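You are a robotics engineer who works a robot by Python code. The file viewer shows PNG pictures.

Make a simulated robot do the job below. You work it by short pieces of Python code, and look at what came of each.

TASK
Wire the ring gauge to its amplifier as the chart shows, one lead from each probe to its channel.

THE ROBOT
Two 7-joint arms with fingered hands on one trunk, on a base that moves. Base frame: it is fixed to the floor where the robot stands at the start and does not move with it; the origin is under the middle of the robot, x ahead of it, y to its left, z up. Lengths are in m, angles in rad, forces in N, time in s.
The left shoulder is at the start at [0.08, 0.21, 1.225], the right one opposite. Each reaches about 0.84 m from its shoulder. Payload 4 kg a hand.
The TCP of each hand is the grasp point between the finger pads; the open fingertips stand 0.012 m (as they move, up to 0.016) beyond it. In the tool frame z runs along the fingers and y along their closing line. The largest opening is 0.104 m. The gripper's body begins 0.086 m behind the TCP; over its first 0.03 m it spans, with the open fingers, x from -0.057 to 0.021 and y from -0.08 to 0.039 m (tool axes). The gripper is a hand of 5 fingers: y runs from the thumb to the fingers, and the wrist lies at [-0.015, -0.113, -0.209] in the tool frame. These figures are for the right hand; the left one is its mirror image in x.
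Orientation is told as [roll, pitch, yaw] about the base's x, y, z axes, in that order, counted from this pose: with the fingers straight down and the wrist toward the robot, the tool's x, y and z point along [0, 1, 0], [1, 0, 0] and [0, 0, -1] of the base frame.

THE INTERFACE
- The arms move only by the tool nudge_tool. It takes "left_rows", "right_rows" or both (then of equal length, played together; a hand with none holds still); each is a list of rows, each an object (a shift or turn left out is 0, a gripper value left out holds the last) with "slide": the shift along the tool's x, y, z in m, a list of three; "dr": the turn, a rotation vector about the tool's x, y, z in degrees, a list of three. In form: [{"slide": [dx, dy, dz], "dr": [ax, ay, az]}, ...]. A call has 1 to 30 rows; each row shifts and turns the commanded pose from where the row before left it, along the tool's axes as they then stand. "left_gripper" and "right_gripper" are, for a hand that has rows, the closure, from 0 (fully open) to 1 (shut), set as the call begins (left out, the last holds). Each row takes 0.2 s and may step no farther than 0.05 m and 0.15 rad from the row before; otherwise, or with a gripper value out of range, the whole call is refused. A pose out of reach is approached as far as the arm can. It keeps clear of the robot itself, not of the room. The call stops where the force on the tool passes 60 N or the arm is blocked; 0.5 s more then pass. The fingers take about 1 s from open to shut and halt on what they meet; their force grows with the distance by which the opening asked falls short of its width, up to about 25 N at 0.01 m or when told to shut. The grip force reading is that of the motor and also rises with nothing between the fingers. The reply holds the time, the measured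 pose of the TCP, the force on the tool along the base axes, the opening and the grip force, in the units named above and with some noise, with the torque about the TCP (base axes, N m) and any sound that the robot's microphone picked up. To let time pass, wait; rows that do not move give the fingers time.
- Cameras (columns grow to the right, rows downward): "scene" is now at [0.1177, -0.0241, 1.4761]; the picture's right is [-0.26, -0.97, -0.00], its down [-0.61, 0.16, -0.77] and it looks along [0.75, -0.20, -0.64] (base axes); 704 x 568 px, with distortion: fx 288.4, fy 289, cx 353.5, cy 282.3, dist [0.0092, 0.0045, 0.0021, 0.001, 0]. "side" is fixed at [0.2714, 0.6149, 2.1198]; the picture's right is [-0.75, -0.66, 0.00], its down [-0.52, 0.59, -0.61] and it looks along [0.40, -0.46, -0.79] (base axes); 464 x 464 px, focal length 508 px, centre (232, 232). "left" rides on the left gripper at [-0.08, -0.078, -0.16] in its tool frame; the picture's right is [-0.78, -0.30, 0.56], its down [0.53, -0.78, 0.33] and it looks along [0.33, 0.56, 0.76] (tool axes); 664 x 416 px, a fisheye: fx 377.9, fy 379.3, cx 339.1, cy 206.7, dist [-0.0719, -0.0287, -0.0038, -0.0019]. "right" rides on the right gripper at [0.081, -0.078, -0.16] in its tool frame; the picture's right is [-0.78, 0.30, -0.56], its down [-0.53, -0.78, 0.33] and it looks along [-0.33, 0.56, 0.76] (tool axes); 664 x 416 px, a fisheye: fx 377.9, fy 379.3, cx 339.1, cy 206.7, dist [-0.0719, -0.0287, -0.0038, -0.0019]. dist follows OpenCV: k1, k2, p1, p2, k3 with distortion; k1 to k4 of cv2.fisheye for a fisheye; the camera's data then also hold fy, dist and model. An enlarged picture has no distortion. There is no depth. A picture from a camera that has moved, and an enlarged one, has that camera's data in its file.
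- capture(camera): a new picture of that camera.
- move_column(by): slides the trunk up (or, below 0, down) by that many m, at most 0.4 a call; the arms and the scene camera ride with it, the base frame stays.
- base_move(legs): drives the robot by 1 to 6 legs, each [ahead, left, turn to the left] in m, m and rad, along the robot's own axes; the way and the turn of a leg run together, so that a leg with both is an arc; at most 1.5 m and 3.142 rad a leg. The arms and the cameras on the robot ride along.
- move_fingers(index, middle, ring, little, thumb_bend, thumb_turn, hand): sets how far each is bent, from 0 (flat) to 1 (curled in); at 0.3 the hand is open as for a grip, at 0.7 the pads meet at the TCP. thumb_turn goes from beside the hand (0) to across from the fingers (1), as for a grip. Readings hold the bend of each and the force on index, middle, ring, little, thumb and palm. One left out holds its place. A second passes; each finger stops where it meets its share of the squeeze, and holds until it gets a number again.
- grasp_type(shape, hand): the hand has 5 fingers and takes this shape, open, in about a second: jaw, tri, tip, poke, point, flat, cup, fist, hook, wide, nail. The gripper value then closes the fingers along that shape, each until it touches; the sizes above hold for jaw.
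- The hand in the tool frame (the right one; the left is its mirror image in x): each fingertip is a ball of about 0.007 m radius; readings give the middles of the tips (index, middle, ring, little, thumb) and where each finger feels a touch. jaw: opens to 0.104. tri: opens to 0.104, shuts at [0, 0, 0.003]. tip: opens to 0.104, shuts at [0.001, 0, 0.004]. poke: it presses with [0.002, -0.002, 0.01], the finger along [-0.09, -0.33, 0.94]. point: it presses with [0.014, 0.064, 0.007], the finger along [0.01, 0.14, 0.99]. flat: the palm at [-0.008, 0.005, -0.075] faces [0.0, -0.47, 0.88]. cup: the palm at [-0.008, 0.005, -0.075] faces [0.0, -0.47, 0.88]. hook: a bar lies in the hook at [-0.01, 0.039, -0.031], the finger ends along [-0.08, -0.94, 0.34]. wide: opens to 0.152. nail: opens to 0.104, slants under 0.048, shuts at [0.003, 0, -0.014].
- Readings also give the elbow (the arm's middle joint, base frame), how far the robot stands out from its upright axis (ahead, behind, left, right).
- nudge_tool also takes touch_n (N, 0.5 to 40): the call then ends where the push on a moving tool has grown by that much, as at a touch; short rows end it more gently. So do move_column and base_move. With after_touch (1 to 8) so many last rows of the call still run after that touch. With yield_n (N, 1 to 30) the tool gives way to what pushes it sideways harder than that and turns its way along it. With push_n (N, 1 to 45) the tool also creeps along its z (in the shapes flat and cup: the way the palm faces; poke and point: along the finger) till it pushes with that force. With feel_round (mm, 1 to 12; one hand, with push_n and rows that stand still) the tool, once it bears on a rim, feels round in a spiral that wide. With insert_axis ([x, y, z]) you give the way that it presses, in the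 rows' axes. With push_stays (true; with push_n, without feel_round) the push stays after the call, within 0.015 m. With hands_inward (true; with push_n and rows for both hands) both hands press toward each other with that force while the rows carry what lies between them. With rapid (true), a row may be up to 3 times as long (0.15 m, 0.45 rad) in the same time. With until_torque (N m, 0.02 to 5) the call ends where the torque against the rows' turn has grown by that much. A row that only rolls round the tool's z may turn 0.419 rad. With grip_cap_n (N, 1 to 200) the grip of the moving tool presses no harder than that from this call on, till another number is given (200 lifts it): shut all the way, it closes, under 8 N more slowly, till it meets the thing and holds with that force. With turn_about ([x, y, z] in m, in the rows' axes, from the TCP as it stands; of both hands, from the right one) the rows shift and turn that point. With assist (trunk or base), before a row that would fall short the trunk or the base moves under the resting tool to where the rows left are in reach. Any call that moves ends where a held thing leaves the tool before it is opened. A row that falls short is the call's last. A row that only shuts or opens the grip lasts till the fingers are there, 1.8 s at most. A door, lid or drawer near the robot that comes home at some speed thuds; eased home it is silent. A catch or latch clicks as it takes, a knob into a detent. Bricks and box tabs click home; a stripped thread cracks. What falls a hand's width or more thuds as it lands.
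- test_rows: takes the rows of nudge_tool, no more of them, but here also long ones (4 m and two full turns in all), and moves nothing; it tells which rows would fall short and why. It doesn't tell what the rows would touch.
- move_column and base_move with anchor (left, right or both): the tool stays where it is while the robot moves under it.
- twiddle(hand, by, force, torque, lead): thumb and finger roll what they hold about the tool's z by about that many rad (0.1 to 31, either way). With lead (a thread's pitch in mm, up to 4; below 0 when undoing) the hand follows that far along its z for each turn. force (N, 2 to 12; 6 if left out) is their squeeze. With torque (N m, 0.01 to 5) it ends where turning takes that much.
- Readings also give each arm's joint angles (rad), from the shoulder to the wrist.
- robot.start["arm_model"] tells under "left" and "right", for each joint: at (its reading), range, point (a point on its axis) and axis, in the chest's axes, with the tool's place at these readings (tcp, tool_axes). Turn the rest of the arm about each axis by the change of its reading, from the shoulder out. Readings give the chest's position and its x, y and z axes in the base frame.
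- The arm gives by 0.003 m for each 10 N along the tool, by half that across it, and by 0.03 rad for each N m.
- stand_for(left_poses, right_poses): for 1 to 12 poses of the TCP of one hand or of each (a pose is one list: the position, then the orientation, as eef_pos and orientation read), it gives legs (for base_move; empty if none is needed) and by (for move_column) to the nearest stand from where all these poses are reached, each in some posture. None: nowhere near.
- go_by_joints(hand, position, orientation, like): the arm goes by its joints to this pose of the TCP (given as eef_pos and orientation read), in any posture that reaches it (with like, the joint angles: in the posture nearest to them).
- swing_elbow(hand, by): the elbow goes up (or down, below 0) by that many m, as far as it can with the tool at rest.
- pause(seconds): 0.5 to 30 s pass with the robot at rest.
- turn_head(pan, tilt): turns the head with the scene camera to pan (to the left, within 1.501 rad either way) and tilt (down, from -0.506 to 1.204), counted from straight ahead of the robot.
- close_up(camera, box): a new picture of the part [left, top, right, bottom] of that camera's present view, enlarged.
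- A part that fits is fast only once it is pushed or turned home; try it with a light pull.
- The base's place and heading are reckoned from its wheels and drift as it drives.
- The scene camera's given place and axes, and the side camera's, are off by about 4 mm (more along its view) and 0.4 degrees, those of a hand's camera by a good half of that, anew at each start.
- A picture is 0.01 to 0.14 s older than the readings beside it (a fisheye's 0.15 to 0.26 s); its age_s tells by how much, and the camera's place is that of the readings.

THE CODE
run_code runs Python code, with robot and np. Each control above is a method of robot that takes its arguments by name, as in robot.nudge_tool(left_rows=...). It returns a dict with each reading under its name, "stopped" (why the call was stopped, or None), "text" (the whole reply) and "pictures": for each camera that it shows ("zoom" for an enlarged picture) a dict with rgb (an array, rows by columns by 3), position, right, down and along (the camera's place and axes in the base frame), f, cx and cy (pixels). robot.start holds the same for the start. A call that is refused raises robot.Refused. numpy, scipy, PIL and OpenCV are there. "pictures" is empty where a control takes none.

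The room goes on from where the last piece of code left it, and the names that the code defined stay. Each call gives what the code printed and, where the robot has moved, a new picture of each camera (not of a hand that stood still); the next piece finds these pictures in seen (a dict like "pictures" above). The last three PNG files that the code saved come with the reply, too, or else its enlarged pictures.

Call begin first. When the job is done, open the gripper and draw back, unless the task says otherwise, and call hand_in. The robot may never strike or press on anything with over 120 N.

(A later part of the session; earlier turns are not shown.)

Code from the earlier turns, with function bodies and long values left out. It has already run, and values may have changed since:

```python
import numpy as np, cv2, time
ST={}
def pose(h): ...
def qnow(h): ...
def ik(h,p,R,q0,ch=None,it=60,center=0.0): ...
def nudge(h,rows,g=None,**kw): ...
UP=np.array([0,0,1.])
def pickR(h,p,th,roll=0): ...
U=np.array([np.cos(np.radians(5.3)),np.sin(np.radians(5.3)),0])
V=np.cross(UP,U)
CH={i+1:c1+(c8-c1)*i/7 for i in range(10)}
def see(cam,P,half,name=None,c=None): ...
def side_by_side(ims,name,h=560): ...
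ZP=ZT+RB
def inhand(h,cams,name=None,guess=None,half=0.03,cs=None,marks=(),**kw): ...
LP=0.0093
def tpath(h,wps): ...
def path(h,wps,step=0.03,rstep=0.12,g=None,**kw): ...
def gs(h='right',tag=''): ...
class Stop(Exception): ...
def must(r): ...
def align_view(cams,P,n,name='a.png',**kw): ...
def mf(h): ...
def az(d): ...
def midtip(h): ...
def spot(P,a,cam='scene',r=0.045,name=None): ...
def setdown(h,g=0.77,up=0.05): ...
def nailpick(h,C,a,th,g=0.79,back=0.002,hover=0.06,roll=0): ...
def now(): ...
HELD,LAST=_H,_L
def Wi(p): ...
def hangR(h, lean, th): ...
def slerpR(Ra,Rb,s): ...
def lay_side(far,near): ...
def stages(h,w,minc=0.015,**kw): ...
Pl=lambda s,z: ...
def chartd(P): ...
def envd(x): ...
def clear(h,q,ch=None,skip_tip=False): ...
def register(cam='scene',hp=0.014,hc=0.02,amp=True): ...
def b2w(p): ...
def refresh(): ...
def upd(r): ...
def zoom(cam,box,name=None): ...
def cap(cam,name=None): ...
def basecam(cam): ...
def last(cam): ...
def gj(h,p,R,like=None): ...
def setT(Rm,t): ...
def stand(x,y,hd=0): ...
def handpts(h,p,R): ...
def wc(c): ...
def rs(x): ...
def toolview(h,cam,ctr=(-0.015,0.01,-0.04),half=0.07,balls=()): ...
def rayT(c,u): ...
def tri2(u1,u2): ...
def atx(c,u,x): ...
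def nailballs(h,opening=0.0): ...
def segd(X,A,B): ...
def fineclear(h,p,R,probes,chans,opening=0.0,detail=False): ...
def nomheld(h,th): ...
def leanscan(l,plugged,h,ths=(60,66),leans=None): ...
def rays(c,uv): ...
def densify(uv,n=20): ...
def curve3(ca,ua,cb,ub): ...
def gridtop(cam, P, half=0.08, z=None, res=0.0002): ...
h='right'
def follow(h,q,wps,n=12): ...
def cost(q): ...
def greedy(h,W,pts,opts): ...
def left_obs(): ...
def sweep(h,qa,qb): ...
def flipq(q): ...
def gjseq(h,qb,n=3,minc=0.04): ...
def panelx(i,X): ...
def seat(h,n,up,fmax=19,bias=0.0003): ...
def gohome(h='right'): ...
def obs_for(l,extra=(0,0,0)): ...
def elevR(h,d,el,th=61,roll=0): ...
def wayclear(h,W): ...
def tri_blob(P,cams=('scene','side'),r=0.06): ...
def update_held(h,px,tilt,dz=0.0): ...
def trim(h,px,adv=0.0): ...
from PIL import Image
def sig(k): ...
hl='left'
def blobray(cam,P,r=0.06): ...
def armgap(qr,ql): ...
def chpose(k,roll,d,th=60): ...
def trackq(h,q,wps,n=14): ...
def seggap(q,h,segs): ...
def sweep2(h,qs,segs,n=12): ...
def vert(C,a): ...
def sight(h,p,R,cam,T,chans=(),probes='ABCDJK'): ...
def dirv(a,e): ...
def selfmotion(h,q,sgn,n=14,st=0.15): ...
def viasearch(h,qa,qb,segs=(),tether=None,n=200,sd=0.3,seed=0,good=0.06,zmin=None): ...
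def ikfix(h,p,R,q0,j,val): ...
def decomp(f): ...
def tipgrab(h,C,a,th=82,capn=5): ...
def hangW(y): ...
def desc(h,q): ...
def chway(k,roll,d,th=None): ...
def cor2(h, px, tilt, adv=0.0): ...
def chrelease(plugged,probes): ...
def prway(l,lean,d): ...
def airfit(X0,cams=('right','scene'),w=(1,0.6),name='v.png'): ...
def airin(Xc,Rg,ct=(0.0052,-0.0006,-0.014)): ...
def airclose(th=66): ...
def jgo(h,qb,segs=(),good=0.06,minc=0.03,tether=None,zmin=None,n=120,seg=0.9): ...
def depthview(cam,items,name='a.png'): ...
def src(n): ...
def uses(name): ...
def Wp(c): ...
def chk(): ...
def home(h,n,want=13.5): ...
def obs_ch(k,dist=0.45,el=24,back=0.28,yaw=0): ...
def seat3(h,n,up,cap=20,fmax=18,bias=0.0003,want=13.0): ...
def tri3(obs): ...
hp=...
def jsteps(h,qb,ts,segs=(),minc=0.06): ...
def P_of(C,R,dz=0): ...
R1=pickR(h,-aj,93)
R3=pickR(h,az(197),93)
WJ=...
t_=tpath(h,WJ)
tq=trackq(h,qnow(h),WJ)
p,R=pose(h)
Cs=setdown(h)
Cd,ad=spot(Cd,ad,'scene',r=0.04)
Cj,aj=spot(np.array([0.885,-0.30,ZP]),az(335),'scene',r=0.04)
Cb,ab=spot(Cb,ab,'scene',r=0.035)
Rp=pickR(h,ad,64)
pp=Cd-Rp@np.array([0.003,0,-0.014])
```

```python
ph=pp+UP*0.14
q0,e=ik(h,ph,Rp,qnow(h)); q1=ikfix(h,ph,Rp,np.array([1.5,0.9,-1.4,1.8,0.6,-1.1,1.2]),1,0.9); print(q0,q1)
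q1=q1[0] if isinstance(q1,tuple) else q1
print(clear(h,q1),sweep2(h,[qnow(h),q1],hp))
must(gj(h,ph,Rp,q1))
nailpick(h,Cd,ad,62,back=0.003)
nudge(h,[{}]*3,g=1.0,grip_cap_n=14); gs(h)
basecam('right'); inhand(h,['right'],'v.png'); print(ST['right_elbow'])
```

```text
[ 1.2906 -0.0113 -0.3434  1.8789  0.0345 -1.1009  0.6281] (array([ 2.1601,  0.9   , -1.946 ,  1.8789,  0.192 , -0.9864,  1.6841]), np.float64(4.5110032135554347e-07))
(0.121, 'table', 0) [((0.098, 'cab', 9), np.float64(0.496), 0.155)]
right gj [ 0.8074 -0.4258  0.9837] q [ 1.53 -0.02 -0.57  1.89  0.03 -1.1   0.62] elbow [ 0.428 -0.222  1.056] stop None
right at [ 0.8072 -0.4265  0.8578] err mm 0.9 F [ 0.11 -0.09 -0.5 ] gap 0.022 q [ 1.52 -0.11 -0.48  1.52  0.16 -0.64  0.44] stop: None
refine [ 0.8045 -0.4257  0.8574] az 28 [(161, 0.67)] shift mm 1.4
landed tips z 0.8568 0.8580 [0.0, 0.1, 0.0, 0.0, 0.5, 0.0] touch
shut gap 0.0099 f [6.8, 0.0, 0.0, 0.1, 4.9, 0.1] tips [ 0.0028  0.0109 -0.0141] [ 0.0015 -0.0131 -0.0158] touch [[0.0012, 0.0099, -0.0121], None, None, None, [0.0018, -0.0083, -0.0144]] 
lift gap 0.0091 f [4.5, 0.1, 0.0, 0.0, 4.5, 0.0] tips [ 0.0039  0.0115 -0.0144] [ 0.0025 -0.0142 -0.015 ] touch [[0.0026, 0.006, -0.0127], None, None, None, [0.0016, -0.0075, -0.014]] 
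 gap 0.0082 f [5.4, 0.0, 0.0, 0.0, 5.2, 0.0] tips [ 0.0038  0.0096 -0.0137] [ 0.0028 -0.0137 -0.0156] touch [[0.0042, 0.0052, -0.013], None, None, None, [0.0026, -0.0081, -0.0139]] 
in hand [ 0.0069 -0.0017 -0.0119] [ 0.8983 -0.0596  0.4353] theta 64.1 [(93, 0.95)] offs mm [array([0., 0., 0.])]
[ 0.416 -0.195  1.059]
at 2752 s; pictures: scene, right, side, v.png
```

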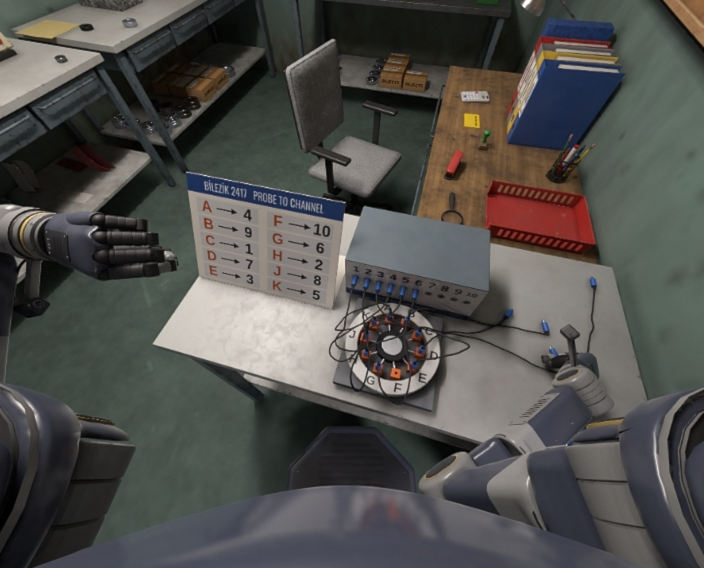

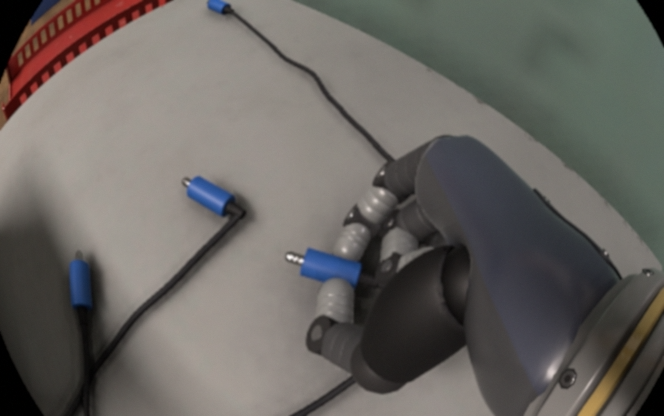

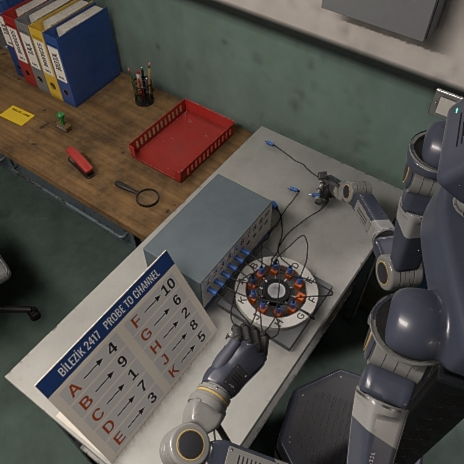

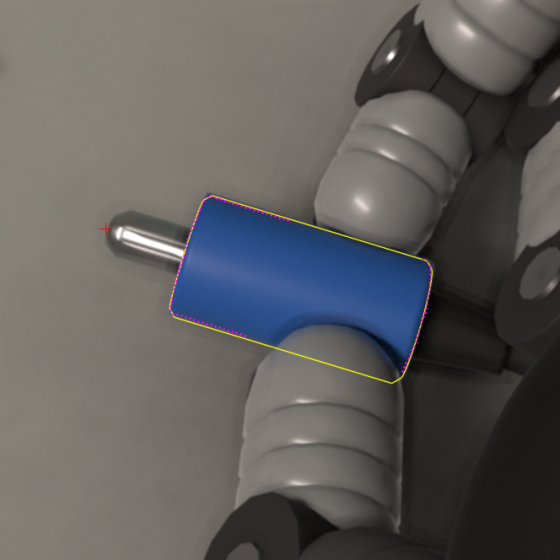

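```python
nudge(h,[{}]*3,g=1.0,grip_cap_n=25); gs(h)
p,R=pose(h); pk,Rk=chway(7,28,0.012)
Wq=[(p+UP*0.04+V*0.02,R),(np.array([0.80,-0.33,0.98]),slerpR(R,Rk,0.5)),(np.array([0.785,-0.26,1.03]),Rk)]
print(tpath(h,Wq),wayclear(h,Wq))
must(path(h,Wq,step=0.02,touch_n=3)); gs(h); print(ST['right_elbow'],seggap(qnow(h),h,hp))
r=upd(robot.swing_elbow(hand=h,by=0.1)); print(r['stopped'],ST['right_elbow'],qnow(h),pose(h)[0],seggap(qnow(h),h,hp)); gs(h)
```

```text
gap 0.0073 f [9.9, 0.1, 0.0, 0.1, 9.7, 0.1] tips [ 0.0056  0.0101 -0.0145] [ 0.0029 -0.0122 -0.0151] touch [[0.004, 0.0049, -0.0128], None, None, None, [0.0033, -0.0081, -0.013]] 
every row is in reach [(0.1, 'table'), (0.13, 'amp'), (0.13, 'amp')]
right at [ 0.7852 -0.2598  1.0292] err mm 0.9 F [ 0.25 -0.48 -0.2 ] gap 0.0073 q [ 1.27  0.13 -0.91  2.1  -0.09 -1.84  1.73] stop: None
 gap 0.0073 f [9.8, 0.0, 0.0, 0.1, 9.4, 0.0] tips [ 0.0056  0.0097 -0.0135] [ 0.0044 -0.0134 -0.0152] touch [[0.0053, 0.0043, -0.0138], None, None, None, [0.0038, -0.0082, -0.0144]] 
[ 0.45  -0.27   1.059] 0.092
None [ 0.488 -0.459  1.16 ] [ 1.665  0.84  -1.714  2.103  0.494 -1.695  2.454] [ 0.7854 -0.2601  1.0287] 0.092
 gap 0.0073 f [9.7, 0.0, 0.1, 0.1, 9.2, 0.0] tips [ 0.0056  0.0097 -0.0135] [ 0.0044 -0.0134 -0.0152] touch [[0.0049, 0.0044, -0.0133], None, None, None, [0.004, -0.0082, -0.0135]]
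at 2765 s; pictures: scene, right, side
```

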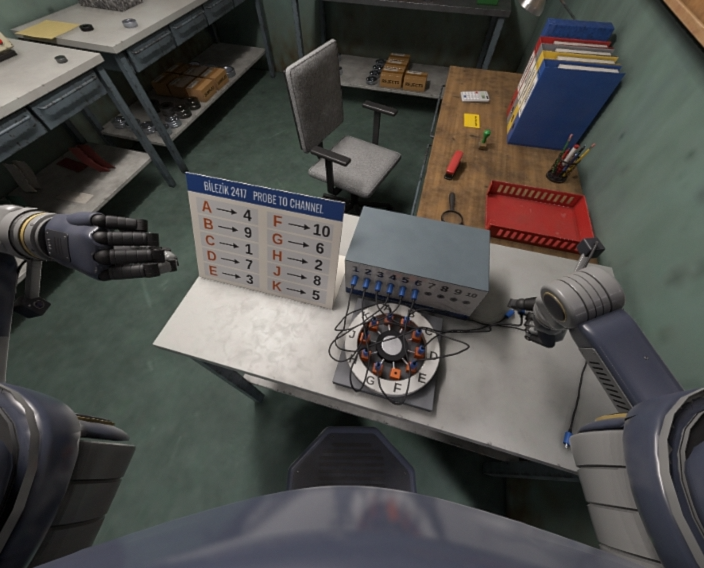

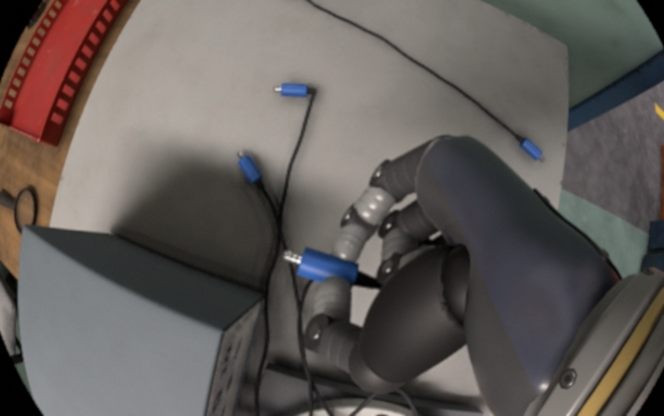

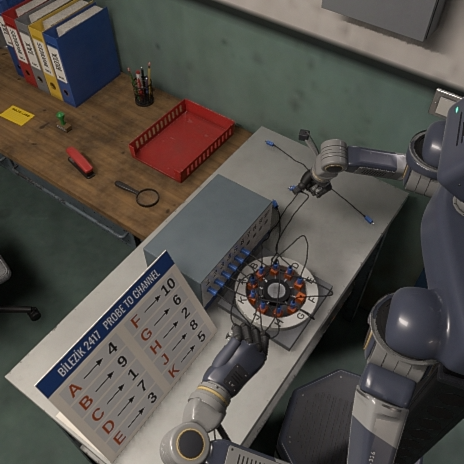

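```python
basecam('right'); inhand(h,['right'])
pk,Rk=chway(7,28,0.013)
Wq=[(np.array([0.775,-0.17,1.035]),Rk),(pk+UP*0.075-U*0.005,Rk)]
print(tpath(h,Wq+[(pk,Rk)]),wayclear(h,Wq))
must(path(h,Wq,step=0.015,touch_n=3)); gs(h); print(ST['right_elbow'],seggap(qnow(h),h,hp))
po,Ro=obs_ch(7,0.50,25,0.33,0); print(po,pose(hl)[0])
Wl=[(np.array([0.62,0.22,1.22]),slerpR(pose(hl)[1],Ro,0.6)),(po,Ro)]
print(tpath(hl,Wl),wayclear(hl,Wl))
must(path(hl,Wl,step=0.03)); print(armgap(qnow(h),qnow(hl)))
basecam('scene'); basecam('side'); Pq=np.array([0.73,-0.15,0.93])
side_by_side([see('scene',Pq,0.2)['rgb'],see('side',Pq,0.2)['rgb']],'a.png',h=640)
```

```text
in hand [ 0.0074 -0.0012 -0.0114] [ 0.9109 -0.0572  0.4086] theta 65.8 [(129, 0.68)] offs mm [array([0., 0., 0.])]
every row is in reach [(0.12, 'amp'), (0.1, 'amp')]
right at [ 0.7706 -0.0822  1.0078] err mm 1.7 F [ 0.21  0.92 -1.1 ] gap 0.0066 q [ 0.87  0.68 -1.53  1.93  0.34 -1.92  2.89] stop: None
 gap 0.0066 f [9.9, 0.1, 0.0, 0.0, 9.6, 0.0] tips [ 0.0056  0.0097 -0.0135] [ 0.0031 -0.0135 -0.0147] touch [[0.0039, 0.0056, -0.0128], None, None, None, [0.0038, -0.0082, -0.0144]] 
[ 0.602 -0.345  1.124] 0.057
[0.6882 0.1519 1.1708] [0.5404 0.2772 1.259 ]
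every row is in reach [(0.23, 'chart'), (0.13, 'chart')]
left at [0.6887 0.1508 1.1692] err mm 2.0 F [ 0.26  0.43 -0.2 ] gap 0.0066 q [ 0.8   0.97 -1.23  1.25  2.41 -1.65 -2.32] stop: None
0.177
at 2776 s; pictures: scene, right, left, side, a.png
```

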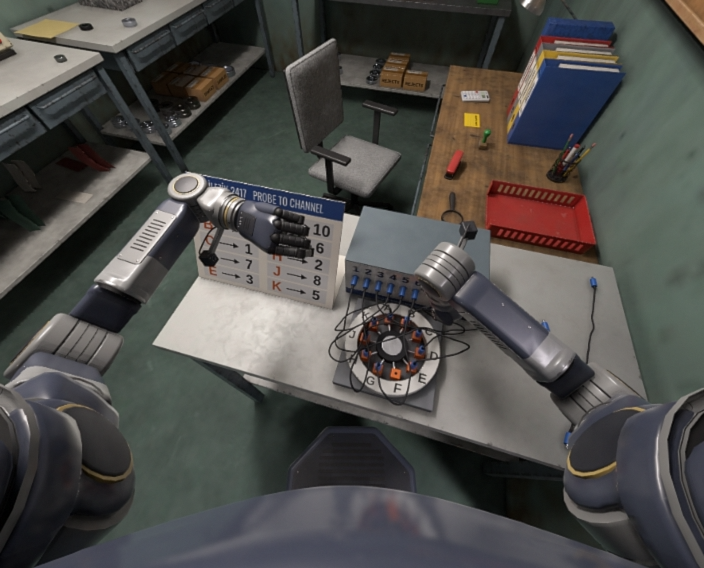

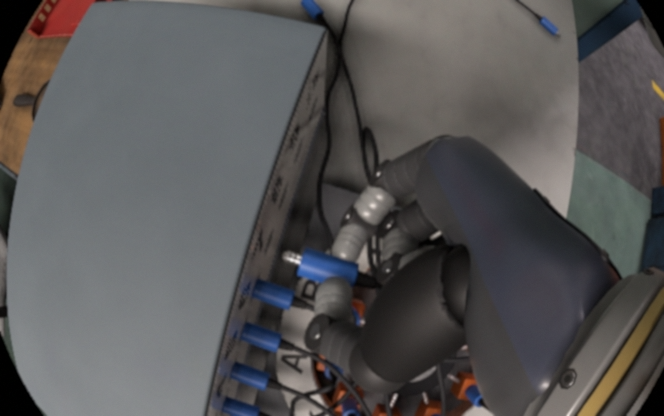

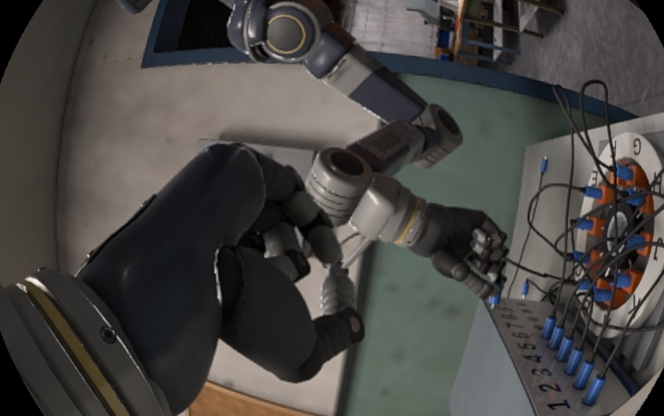

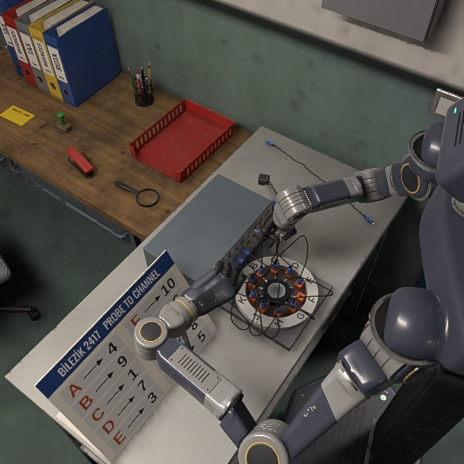

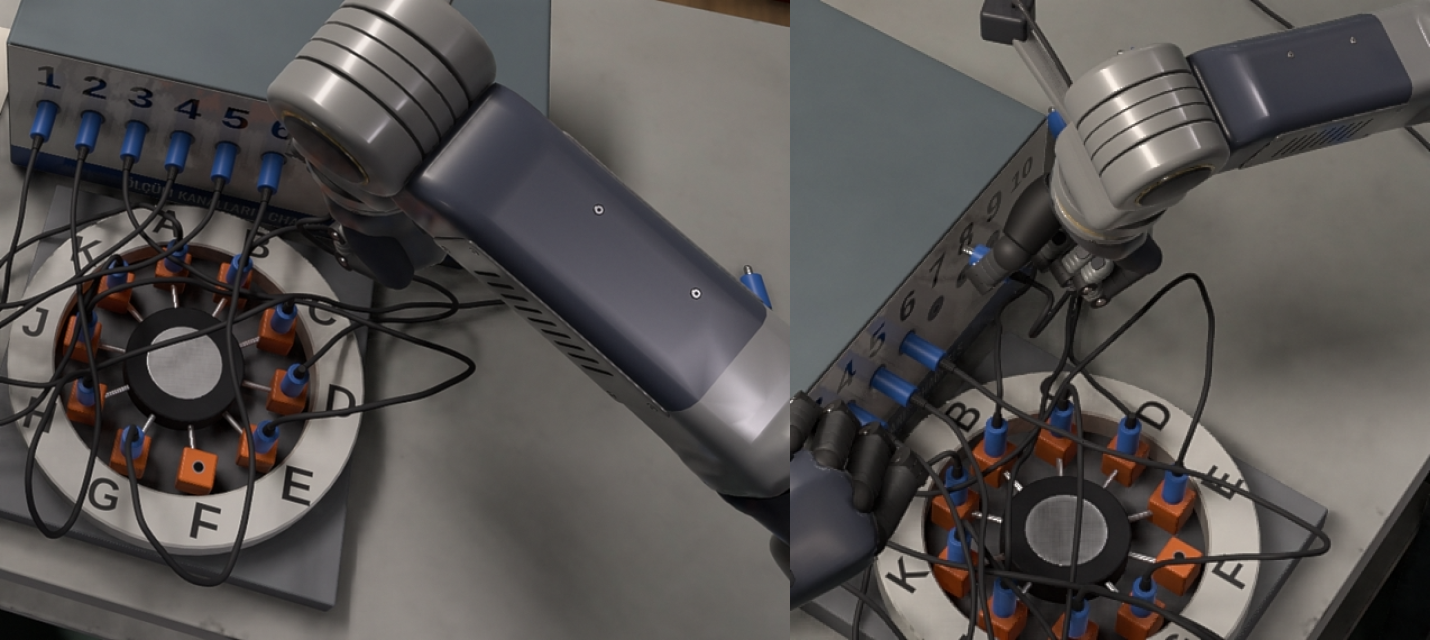

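```python
must(path(h,[(pk+UP*0.02,Rk),(pk,Rk)],step=0.006,touch_n=3)); gs(h); print(mf(h),ST['right_elbow'],seggap(qnow(h),h,hp))
for c_ in ('left','right','side'): basecam(c_)
align_view(['right','left','side'],CH[7],-U)
```

```text
right at [ 0.7754 -0.0788  0.9308] err mm 2.0 F [-0.3  -0.03 -0.6 ] gap 0.0066 q [ 1.    0.39 -1.56  1.76  0.03 -1.71  2.68] stop: None
 gap 0.0066 f [9.8, 0.0, 0.0, 0.0, 9.7, 0.0] tips [ 0.0056  0.0097 -0.0135] [ 0.0035 -0.013  -0.0151] touch [[0.005, 0.0036, -0.0133], None, None, None, [0.0039, -0.0093, -0.014]] 
[-0.3  -0.03 -0.6 ] [ 0.529 -0.319  1.079] 0.044
panel width 641 20 px/mm; e [array([-0.1018,  0.9934,  0.0538]), array([-0.0425,  0.4149, -0.9089]), array([-0.0861,  0.8409, -0.5342])]
at 2779 s; pictures: scene, right, side, a.png
```

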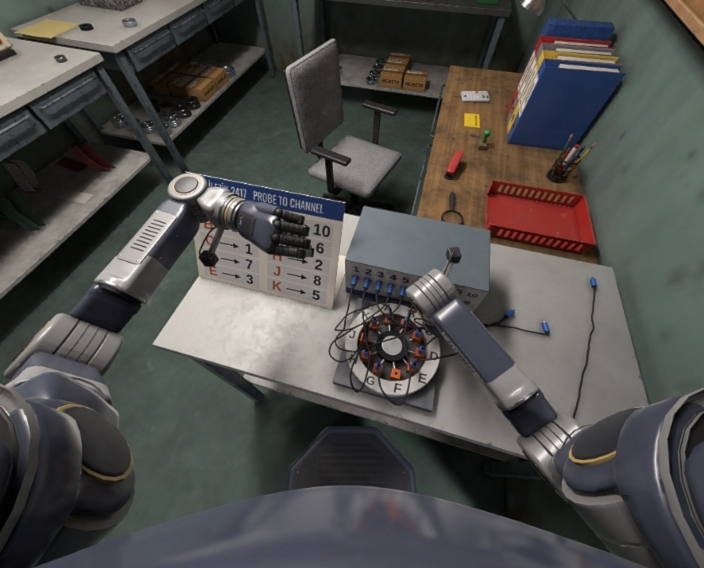

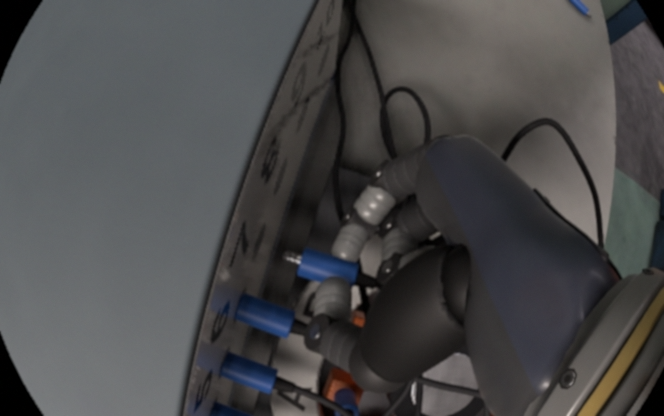

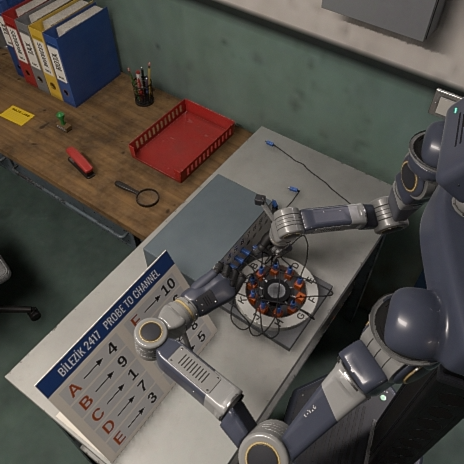

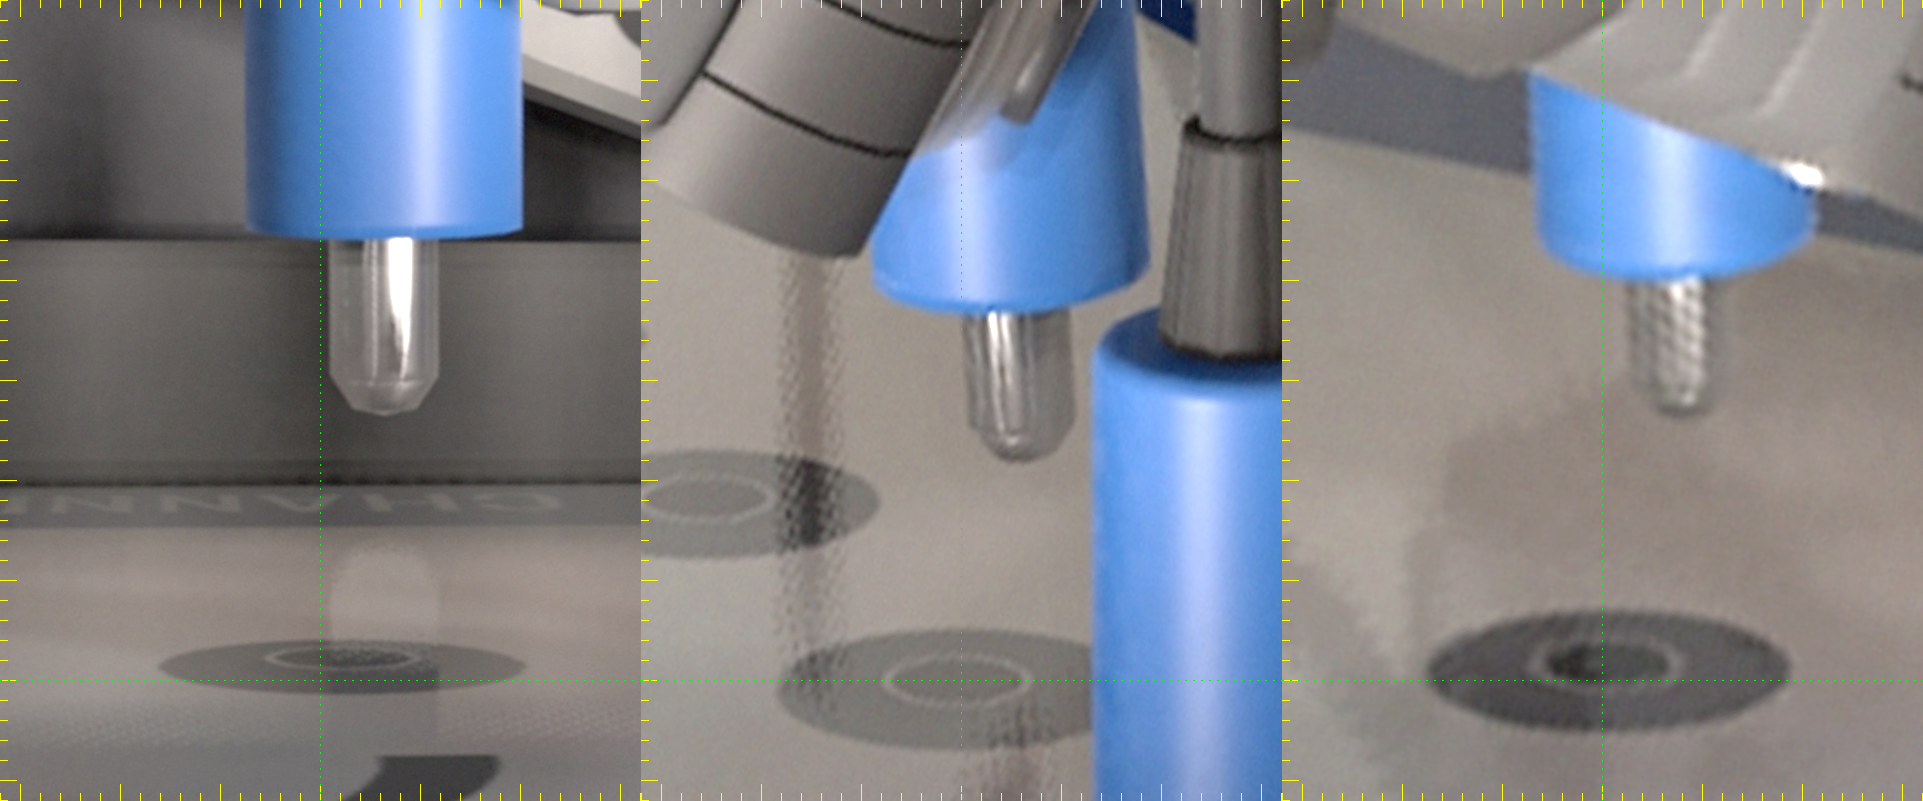

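```python
print(now())
for n in ['cor2','seat3','chrelease','align_view','chway','obs_ch','nailpick','tipgrab','setdown','prway']:
    try:
        print(src(n) if src(n) else '')
    except Exception as e:
        print(n,e)
```

```text
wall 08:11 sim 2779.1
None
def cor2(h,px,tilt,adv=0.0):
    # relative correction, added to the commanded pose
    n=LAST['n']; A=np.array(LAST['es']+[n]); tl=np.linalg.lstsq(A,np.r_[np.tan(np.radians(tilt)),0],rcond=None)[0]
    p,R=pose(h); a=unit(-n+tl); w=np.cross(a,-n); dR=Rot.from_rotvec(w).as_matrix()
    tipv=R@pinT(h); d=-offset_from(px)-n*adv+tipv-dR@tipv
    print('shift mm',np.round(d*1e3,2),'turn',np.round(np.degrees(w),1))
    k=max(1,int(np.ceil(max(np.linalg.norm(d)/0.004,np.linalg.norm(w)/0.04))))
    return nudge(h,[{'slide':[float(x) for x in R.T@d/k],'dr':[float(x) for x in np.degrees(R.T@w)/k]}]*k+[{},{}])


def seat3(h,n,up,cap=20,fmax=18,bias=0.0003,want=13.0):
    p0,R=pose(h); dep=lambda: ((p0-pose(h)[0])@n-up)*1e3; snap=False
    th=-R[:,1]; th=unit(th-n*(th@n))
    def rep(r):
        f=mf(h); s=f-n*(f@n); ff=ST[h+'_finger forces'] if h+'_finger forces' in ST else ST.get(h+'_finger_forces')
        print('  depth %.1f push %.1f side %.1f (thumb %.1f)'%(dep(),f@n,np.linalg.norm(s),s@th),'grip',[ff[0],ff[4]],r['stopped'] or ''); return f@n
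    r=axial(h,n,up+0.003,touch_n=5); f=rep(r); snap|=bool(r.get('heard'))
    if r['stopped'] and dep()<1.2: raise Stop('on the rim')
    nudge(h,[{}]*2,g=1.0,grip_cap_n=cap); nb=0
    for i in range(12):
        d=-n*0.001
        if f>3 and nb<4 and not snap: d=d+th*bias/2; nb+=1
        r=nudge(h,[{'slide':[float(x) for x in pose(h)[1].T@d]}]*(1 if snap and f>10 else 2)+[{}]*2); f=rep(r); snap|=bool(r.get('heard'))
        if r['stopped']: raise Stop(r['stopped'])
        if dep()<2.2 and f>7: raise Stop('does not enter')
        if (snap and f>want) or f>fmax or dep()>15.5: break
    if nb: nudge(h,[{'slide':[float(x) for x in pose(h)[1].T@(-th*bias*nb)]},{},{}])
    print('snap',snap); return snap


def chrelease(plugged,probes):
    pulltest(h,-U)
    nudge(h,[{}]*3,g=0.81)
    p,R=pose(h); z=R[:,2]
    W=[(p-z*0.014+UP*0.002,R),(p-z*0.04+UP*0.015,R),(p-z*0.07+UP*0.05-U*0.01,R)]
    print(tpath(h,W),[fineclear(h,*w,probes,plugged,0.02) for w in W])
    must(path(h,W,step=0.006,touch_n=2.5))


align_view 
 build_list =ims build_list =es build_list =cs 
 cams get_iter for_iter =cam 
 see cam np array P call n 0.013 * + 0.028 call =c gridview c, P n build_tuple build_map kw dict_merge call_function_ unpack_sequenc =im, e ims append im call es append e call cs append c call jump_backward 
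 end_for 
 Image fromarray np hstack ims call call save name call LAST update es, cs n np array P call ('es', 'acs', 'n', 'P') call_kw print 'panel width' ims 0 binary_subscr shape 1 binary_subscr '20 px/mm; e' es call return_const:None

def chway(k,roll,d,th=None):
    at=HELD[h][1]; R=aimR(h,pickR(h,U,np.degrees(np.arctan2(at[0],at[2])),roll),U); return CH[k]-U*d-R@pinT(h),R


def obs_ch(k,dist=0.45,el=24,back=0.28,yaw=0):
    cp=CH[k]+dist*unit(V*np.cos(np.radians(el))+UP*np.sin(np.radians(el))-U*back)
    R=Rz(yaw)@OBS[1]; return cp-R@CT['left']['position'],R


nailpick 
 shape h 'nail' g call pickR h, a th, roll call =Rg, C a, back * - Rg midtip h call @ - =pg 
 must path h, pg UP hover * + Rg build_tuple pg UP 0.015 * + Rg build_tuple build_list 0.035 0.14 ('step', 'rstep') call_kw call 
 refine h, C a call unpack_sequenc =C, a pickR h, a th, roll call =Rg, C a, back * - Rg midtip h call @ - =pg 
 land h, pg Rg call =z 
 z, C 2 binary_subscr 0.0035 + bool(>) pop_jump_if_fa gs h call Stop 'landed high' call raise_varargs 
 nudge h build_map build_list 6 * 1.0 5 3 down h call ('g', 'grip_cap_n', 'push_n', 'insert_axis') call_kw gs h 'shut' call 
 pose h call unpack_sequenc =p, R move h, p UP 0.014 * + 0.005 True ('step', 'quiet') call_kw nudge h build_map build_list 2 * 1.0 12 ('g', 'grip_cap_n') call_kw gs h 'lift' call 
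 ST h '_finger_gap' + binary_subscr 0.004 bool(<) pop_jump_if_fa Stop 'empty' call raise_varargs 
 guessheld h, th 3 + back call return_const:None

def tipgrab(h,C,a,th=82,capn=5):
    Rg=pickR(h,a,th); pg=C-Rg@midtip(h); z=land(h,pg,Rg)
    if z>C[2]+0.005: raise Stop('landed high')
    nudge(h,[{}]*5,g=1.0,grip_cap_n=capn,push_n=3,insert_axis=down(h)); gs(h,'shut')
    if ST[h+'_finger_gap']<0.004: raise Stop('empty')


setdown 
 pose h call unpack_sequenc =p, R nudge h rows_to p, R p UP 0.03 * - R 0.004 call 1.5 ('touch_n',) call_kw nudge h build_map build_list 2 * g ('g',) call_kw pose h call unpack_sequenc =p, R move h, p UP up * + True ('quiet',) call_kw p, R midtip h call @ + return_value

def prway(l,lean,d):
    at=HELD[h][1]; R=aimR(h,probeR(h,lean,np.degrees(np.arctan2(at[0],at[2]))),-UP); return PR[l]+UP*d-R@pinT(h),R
at 2779 s; pictures: none, as the robot has not moved
```

```python
cor2(h,[41,66,72],[0,3.2,2.0],0.007)
robot.pause(seconds=0.6)
for c in ['right','left','side']:
    try: basecam(c)
    except Exception as e: print(c,e)
align_view(['right','left','side'],CH[7],-U)
gs(h)
```

```text
shift mm [ 7.99 -1.43  1.26] turn [ 0.4 -3.4 -0.2]
panel width 641 20 px/mm; e [array([-0.1017,  0.9932,  0.0568]), array([-0.0425,  0.4147, -0.9089]), array([-0.0861,  0.8409, -0.5342])]
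 gap 0.0066 f [9.7, 0.0, 0.0, 0.0, 9.6, 0.0] tips [ 0.0056  0.0097 -0.0135] [ 0.0035 -0.013  -0.0151] touch [[0.0049, 0.0053, -0.0134], None, None, None, [0.0039, -0.0077, -0.0144]]
at 2781 s; pictures: scene, right, side, a.png
```

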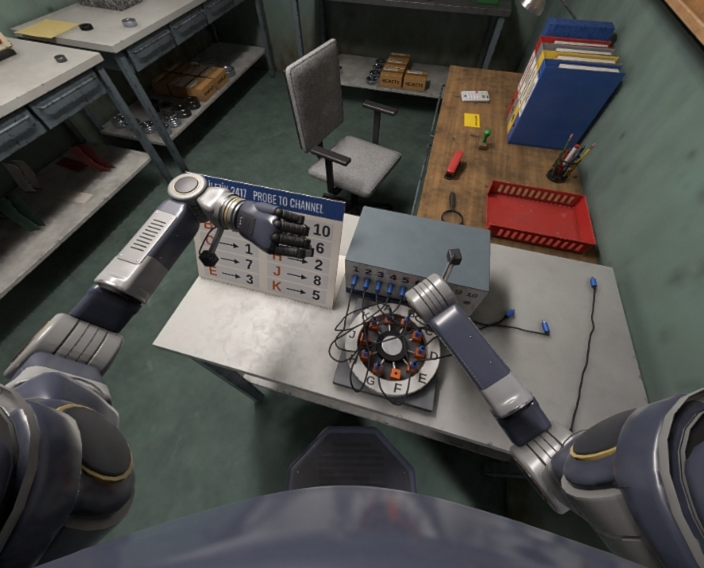

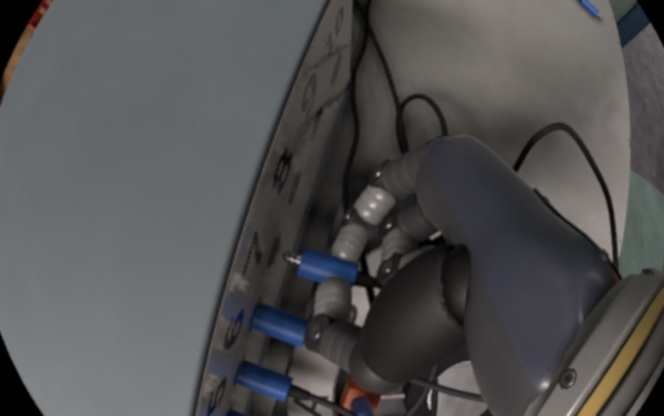

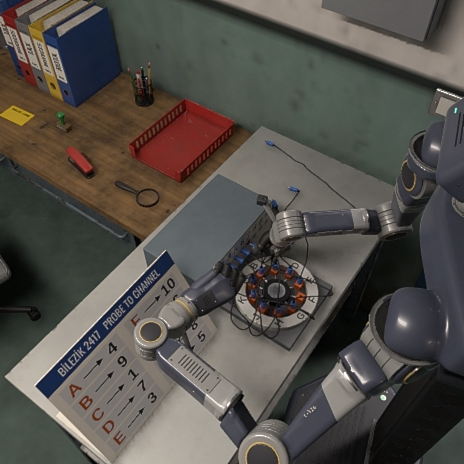

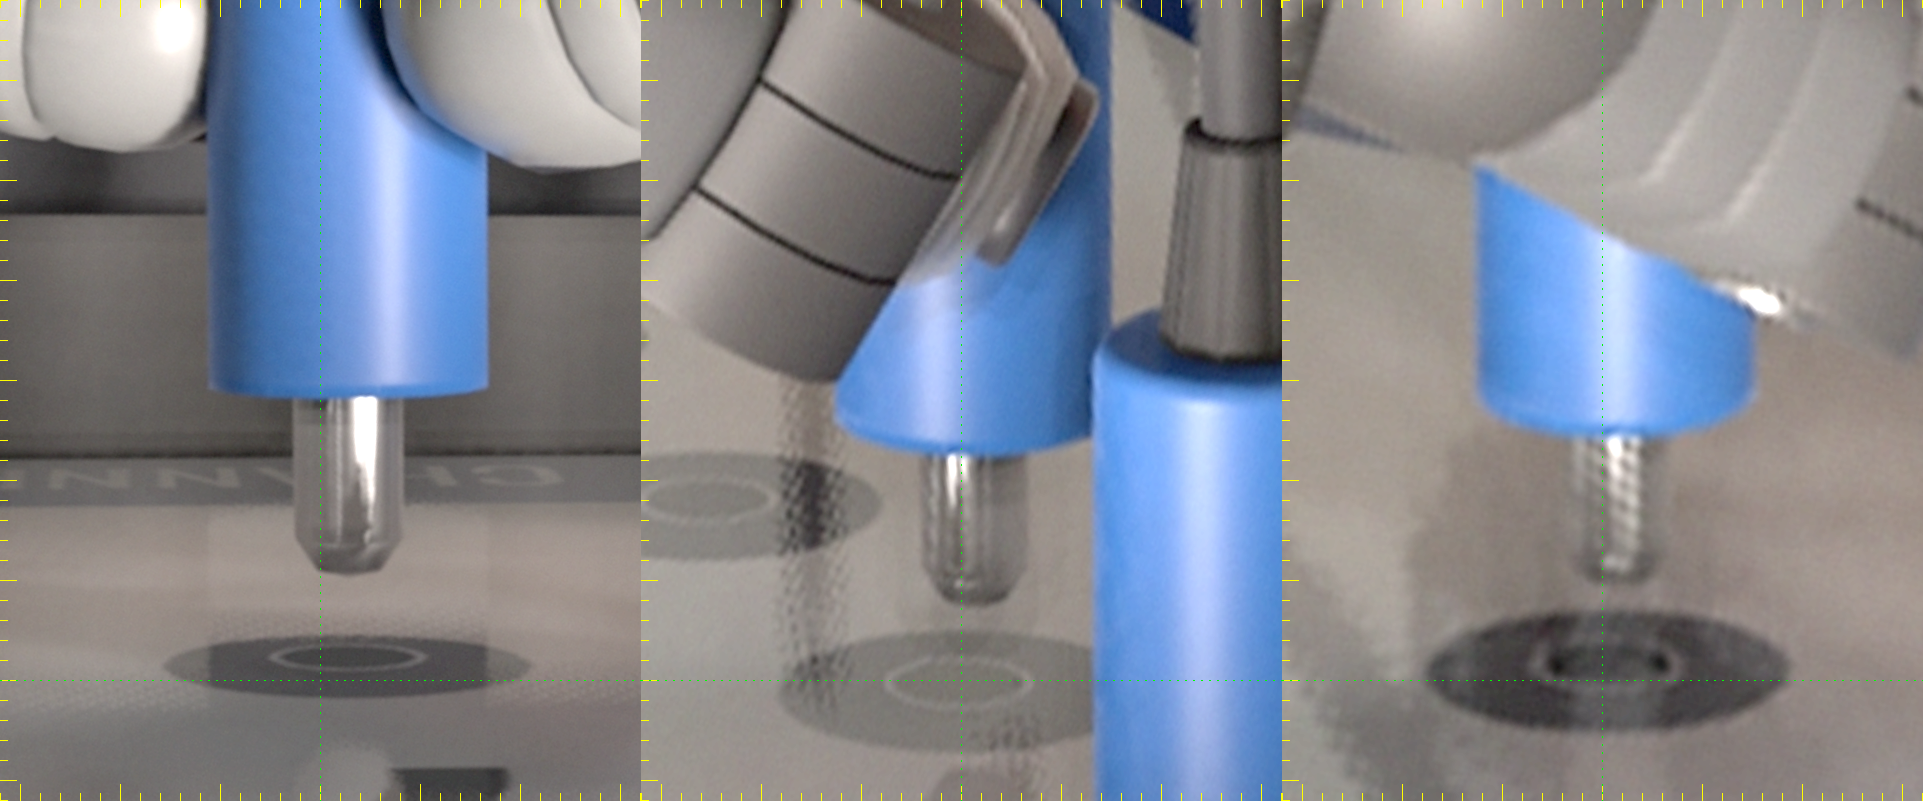

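```python
cor2(h,[1,15,11],[0,0,0],0.001)
robot.pause(seconds=0.5)
align_view(['right','left','side'],CH[7],-U,name='a1.png')
try:
    s=seat3(h,-U,0.0035,cap=200,want=14)
except Stop as e: print('STOP',e)
align_view(['right','left','side'],CH[7],-U,name='a2.png')
```

```text
shift mm [ 1.01 -0.01  0.79] turn [0. 0. 0.]
panel width 641 20 px/mm; e [array([-0.1017,  0.993 ,  0.0603]), array([-0.0425,  0.4147, -0.9089]), array([-0.0861,  0.8409, -0.5342])]
  depth 2.5 push 2.1 side 1.4 (thumb 1.3) grip [19.2, 21.3] 
  depth 2.8 push 4.0 side 1.8 (thumb 1.8) grip [20.5, 22.3] 
  depth 4.8 push 5.7 side 1.8 (thumb 1.7) grip [21.2, 22.4] 
  depth 4.4 push 7.5 side 0.8 (thumb 0.7) grip [22.1, 21.8] 
  depth 5.7 push 8.9 side 0.8 (thumb -0.4) grip [23.5, 21.9] 
   HEARD snap
  depth 9.8 push 8.1 side 1.2 (thumb 1.1) grip [23.6, 22.7] 
  depth 11.0 push 8.4 side 1.4 (thumb -0.2) grip [23.9, 22.2] 
  depth 11.4 push 12.3 side 1.2 (thumb -0.7) grip [24.3, 22.4] 
  depth 11.9 push 14.5 side 1.9 (thumb -0.3) grip [24.8, 22.8] 
snap True
panel width 641 20 px/mm; e [array([-0.1017,  0.9931,  0.0578]), array([-0.0425,  0.4147, -0.909 ]), array([-0.0861,  0.8409, -0.5342])]
at 2793 s; pictures: scene, right, side, a1.png, a2.png
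```

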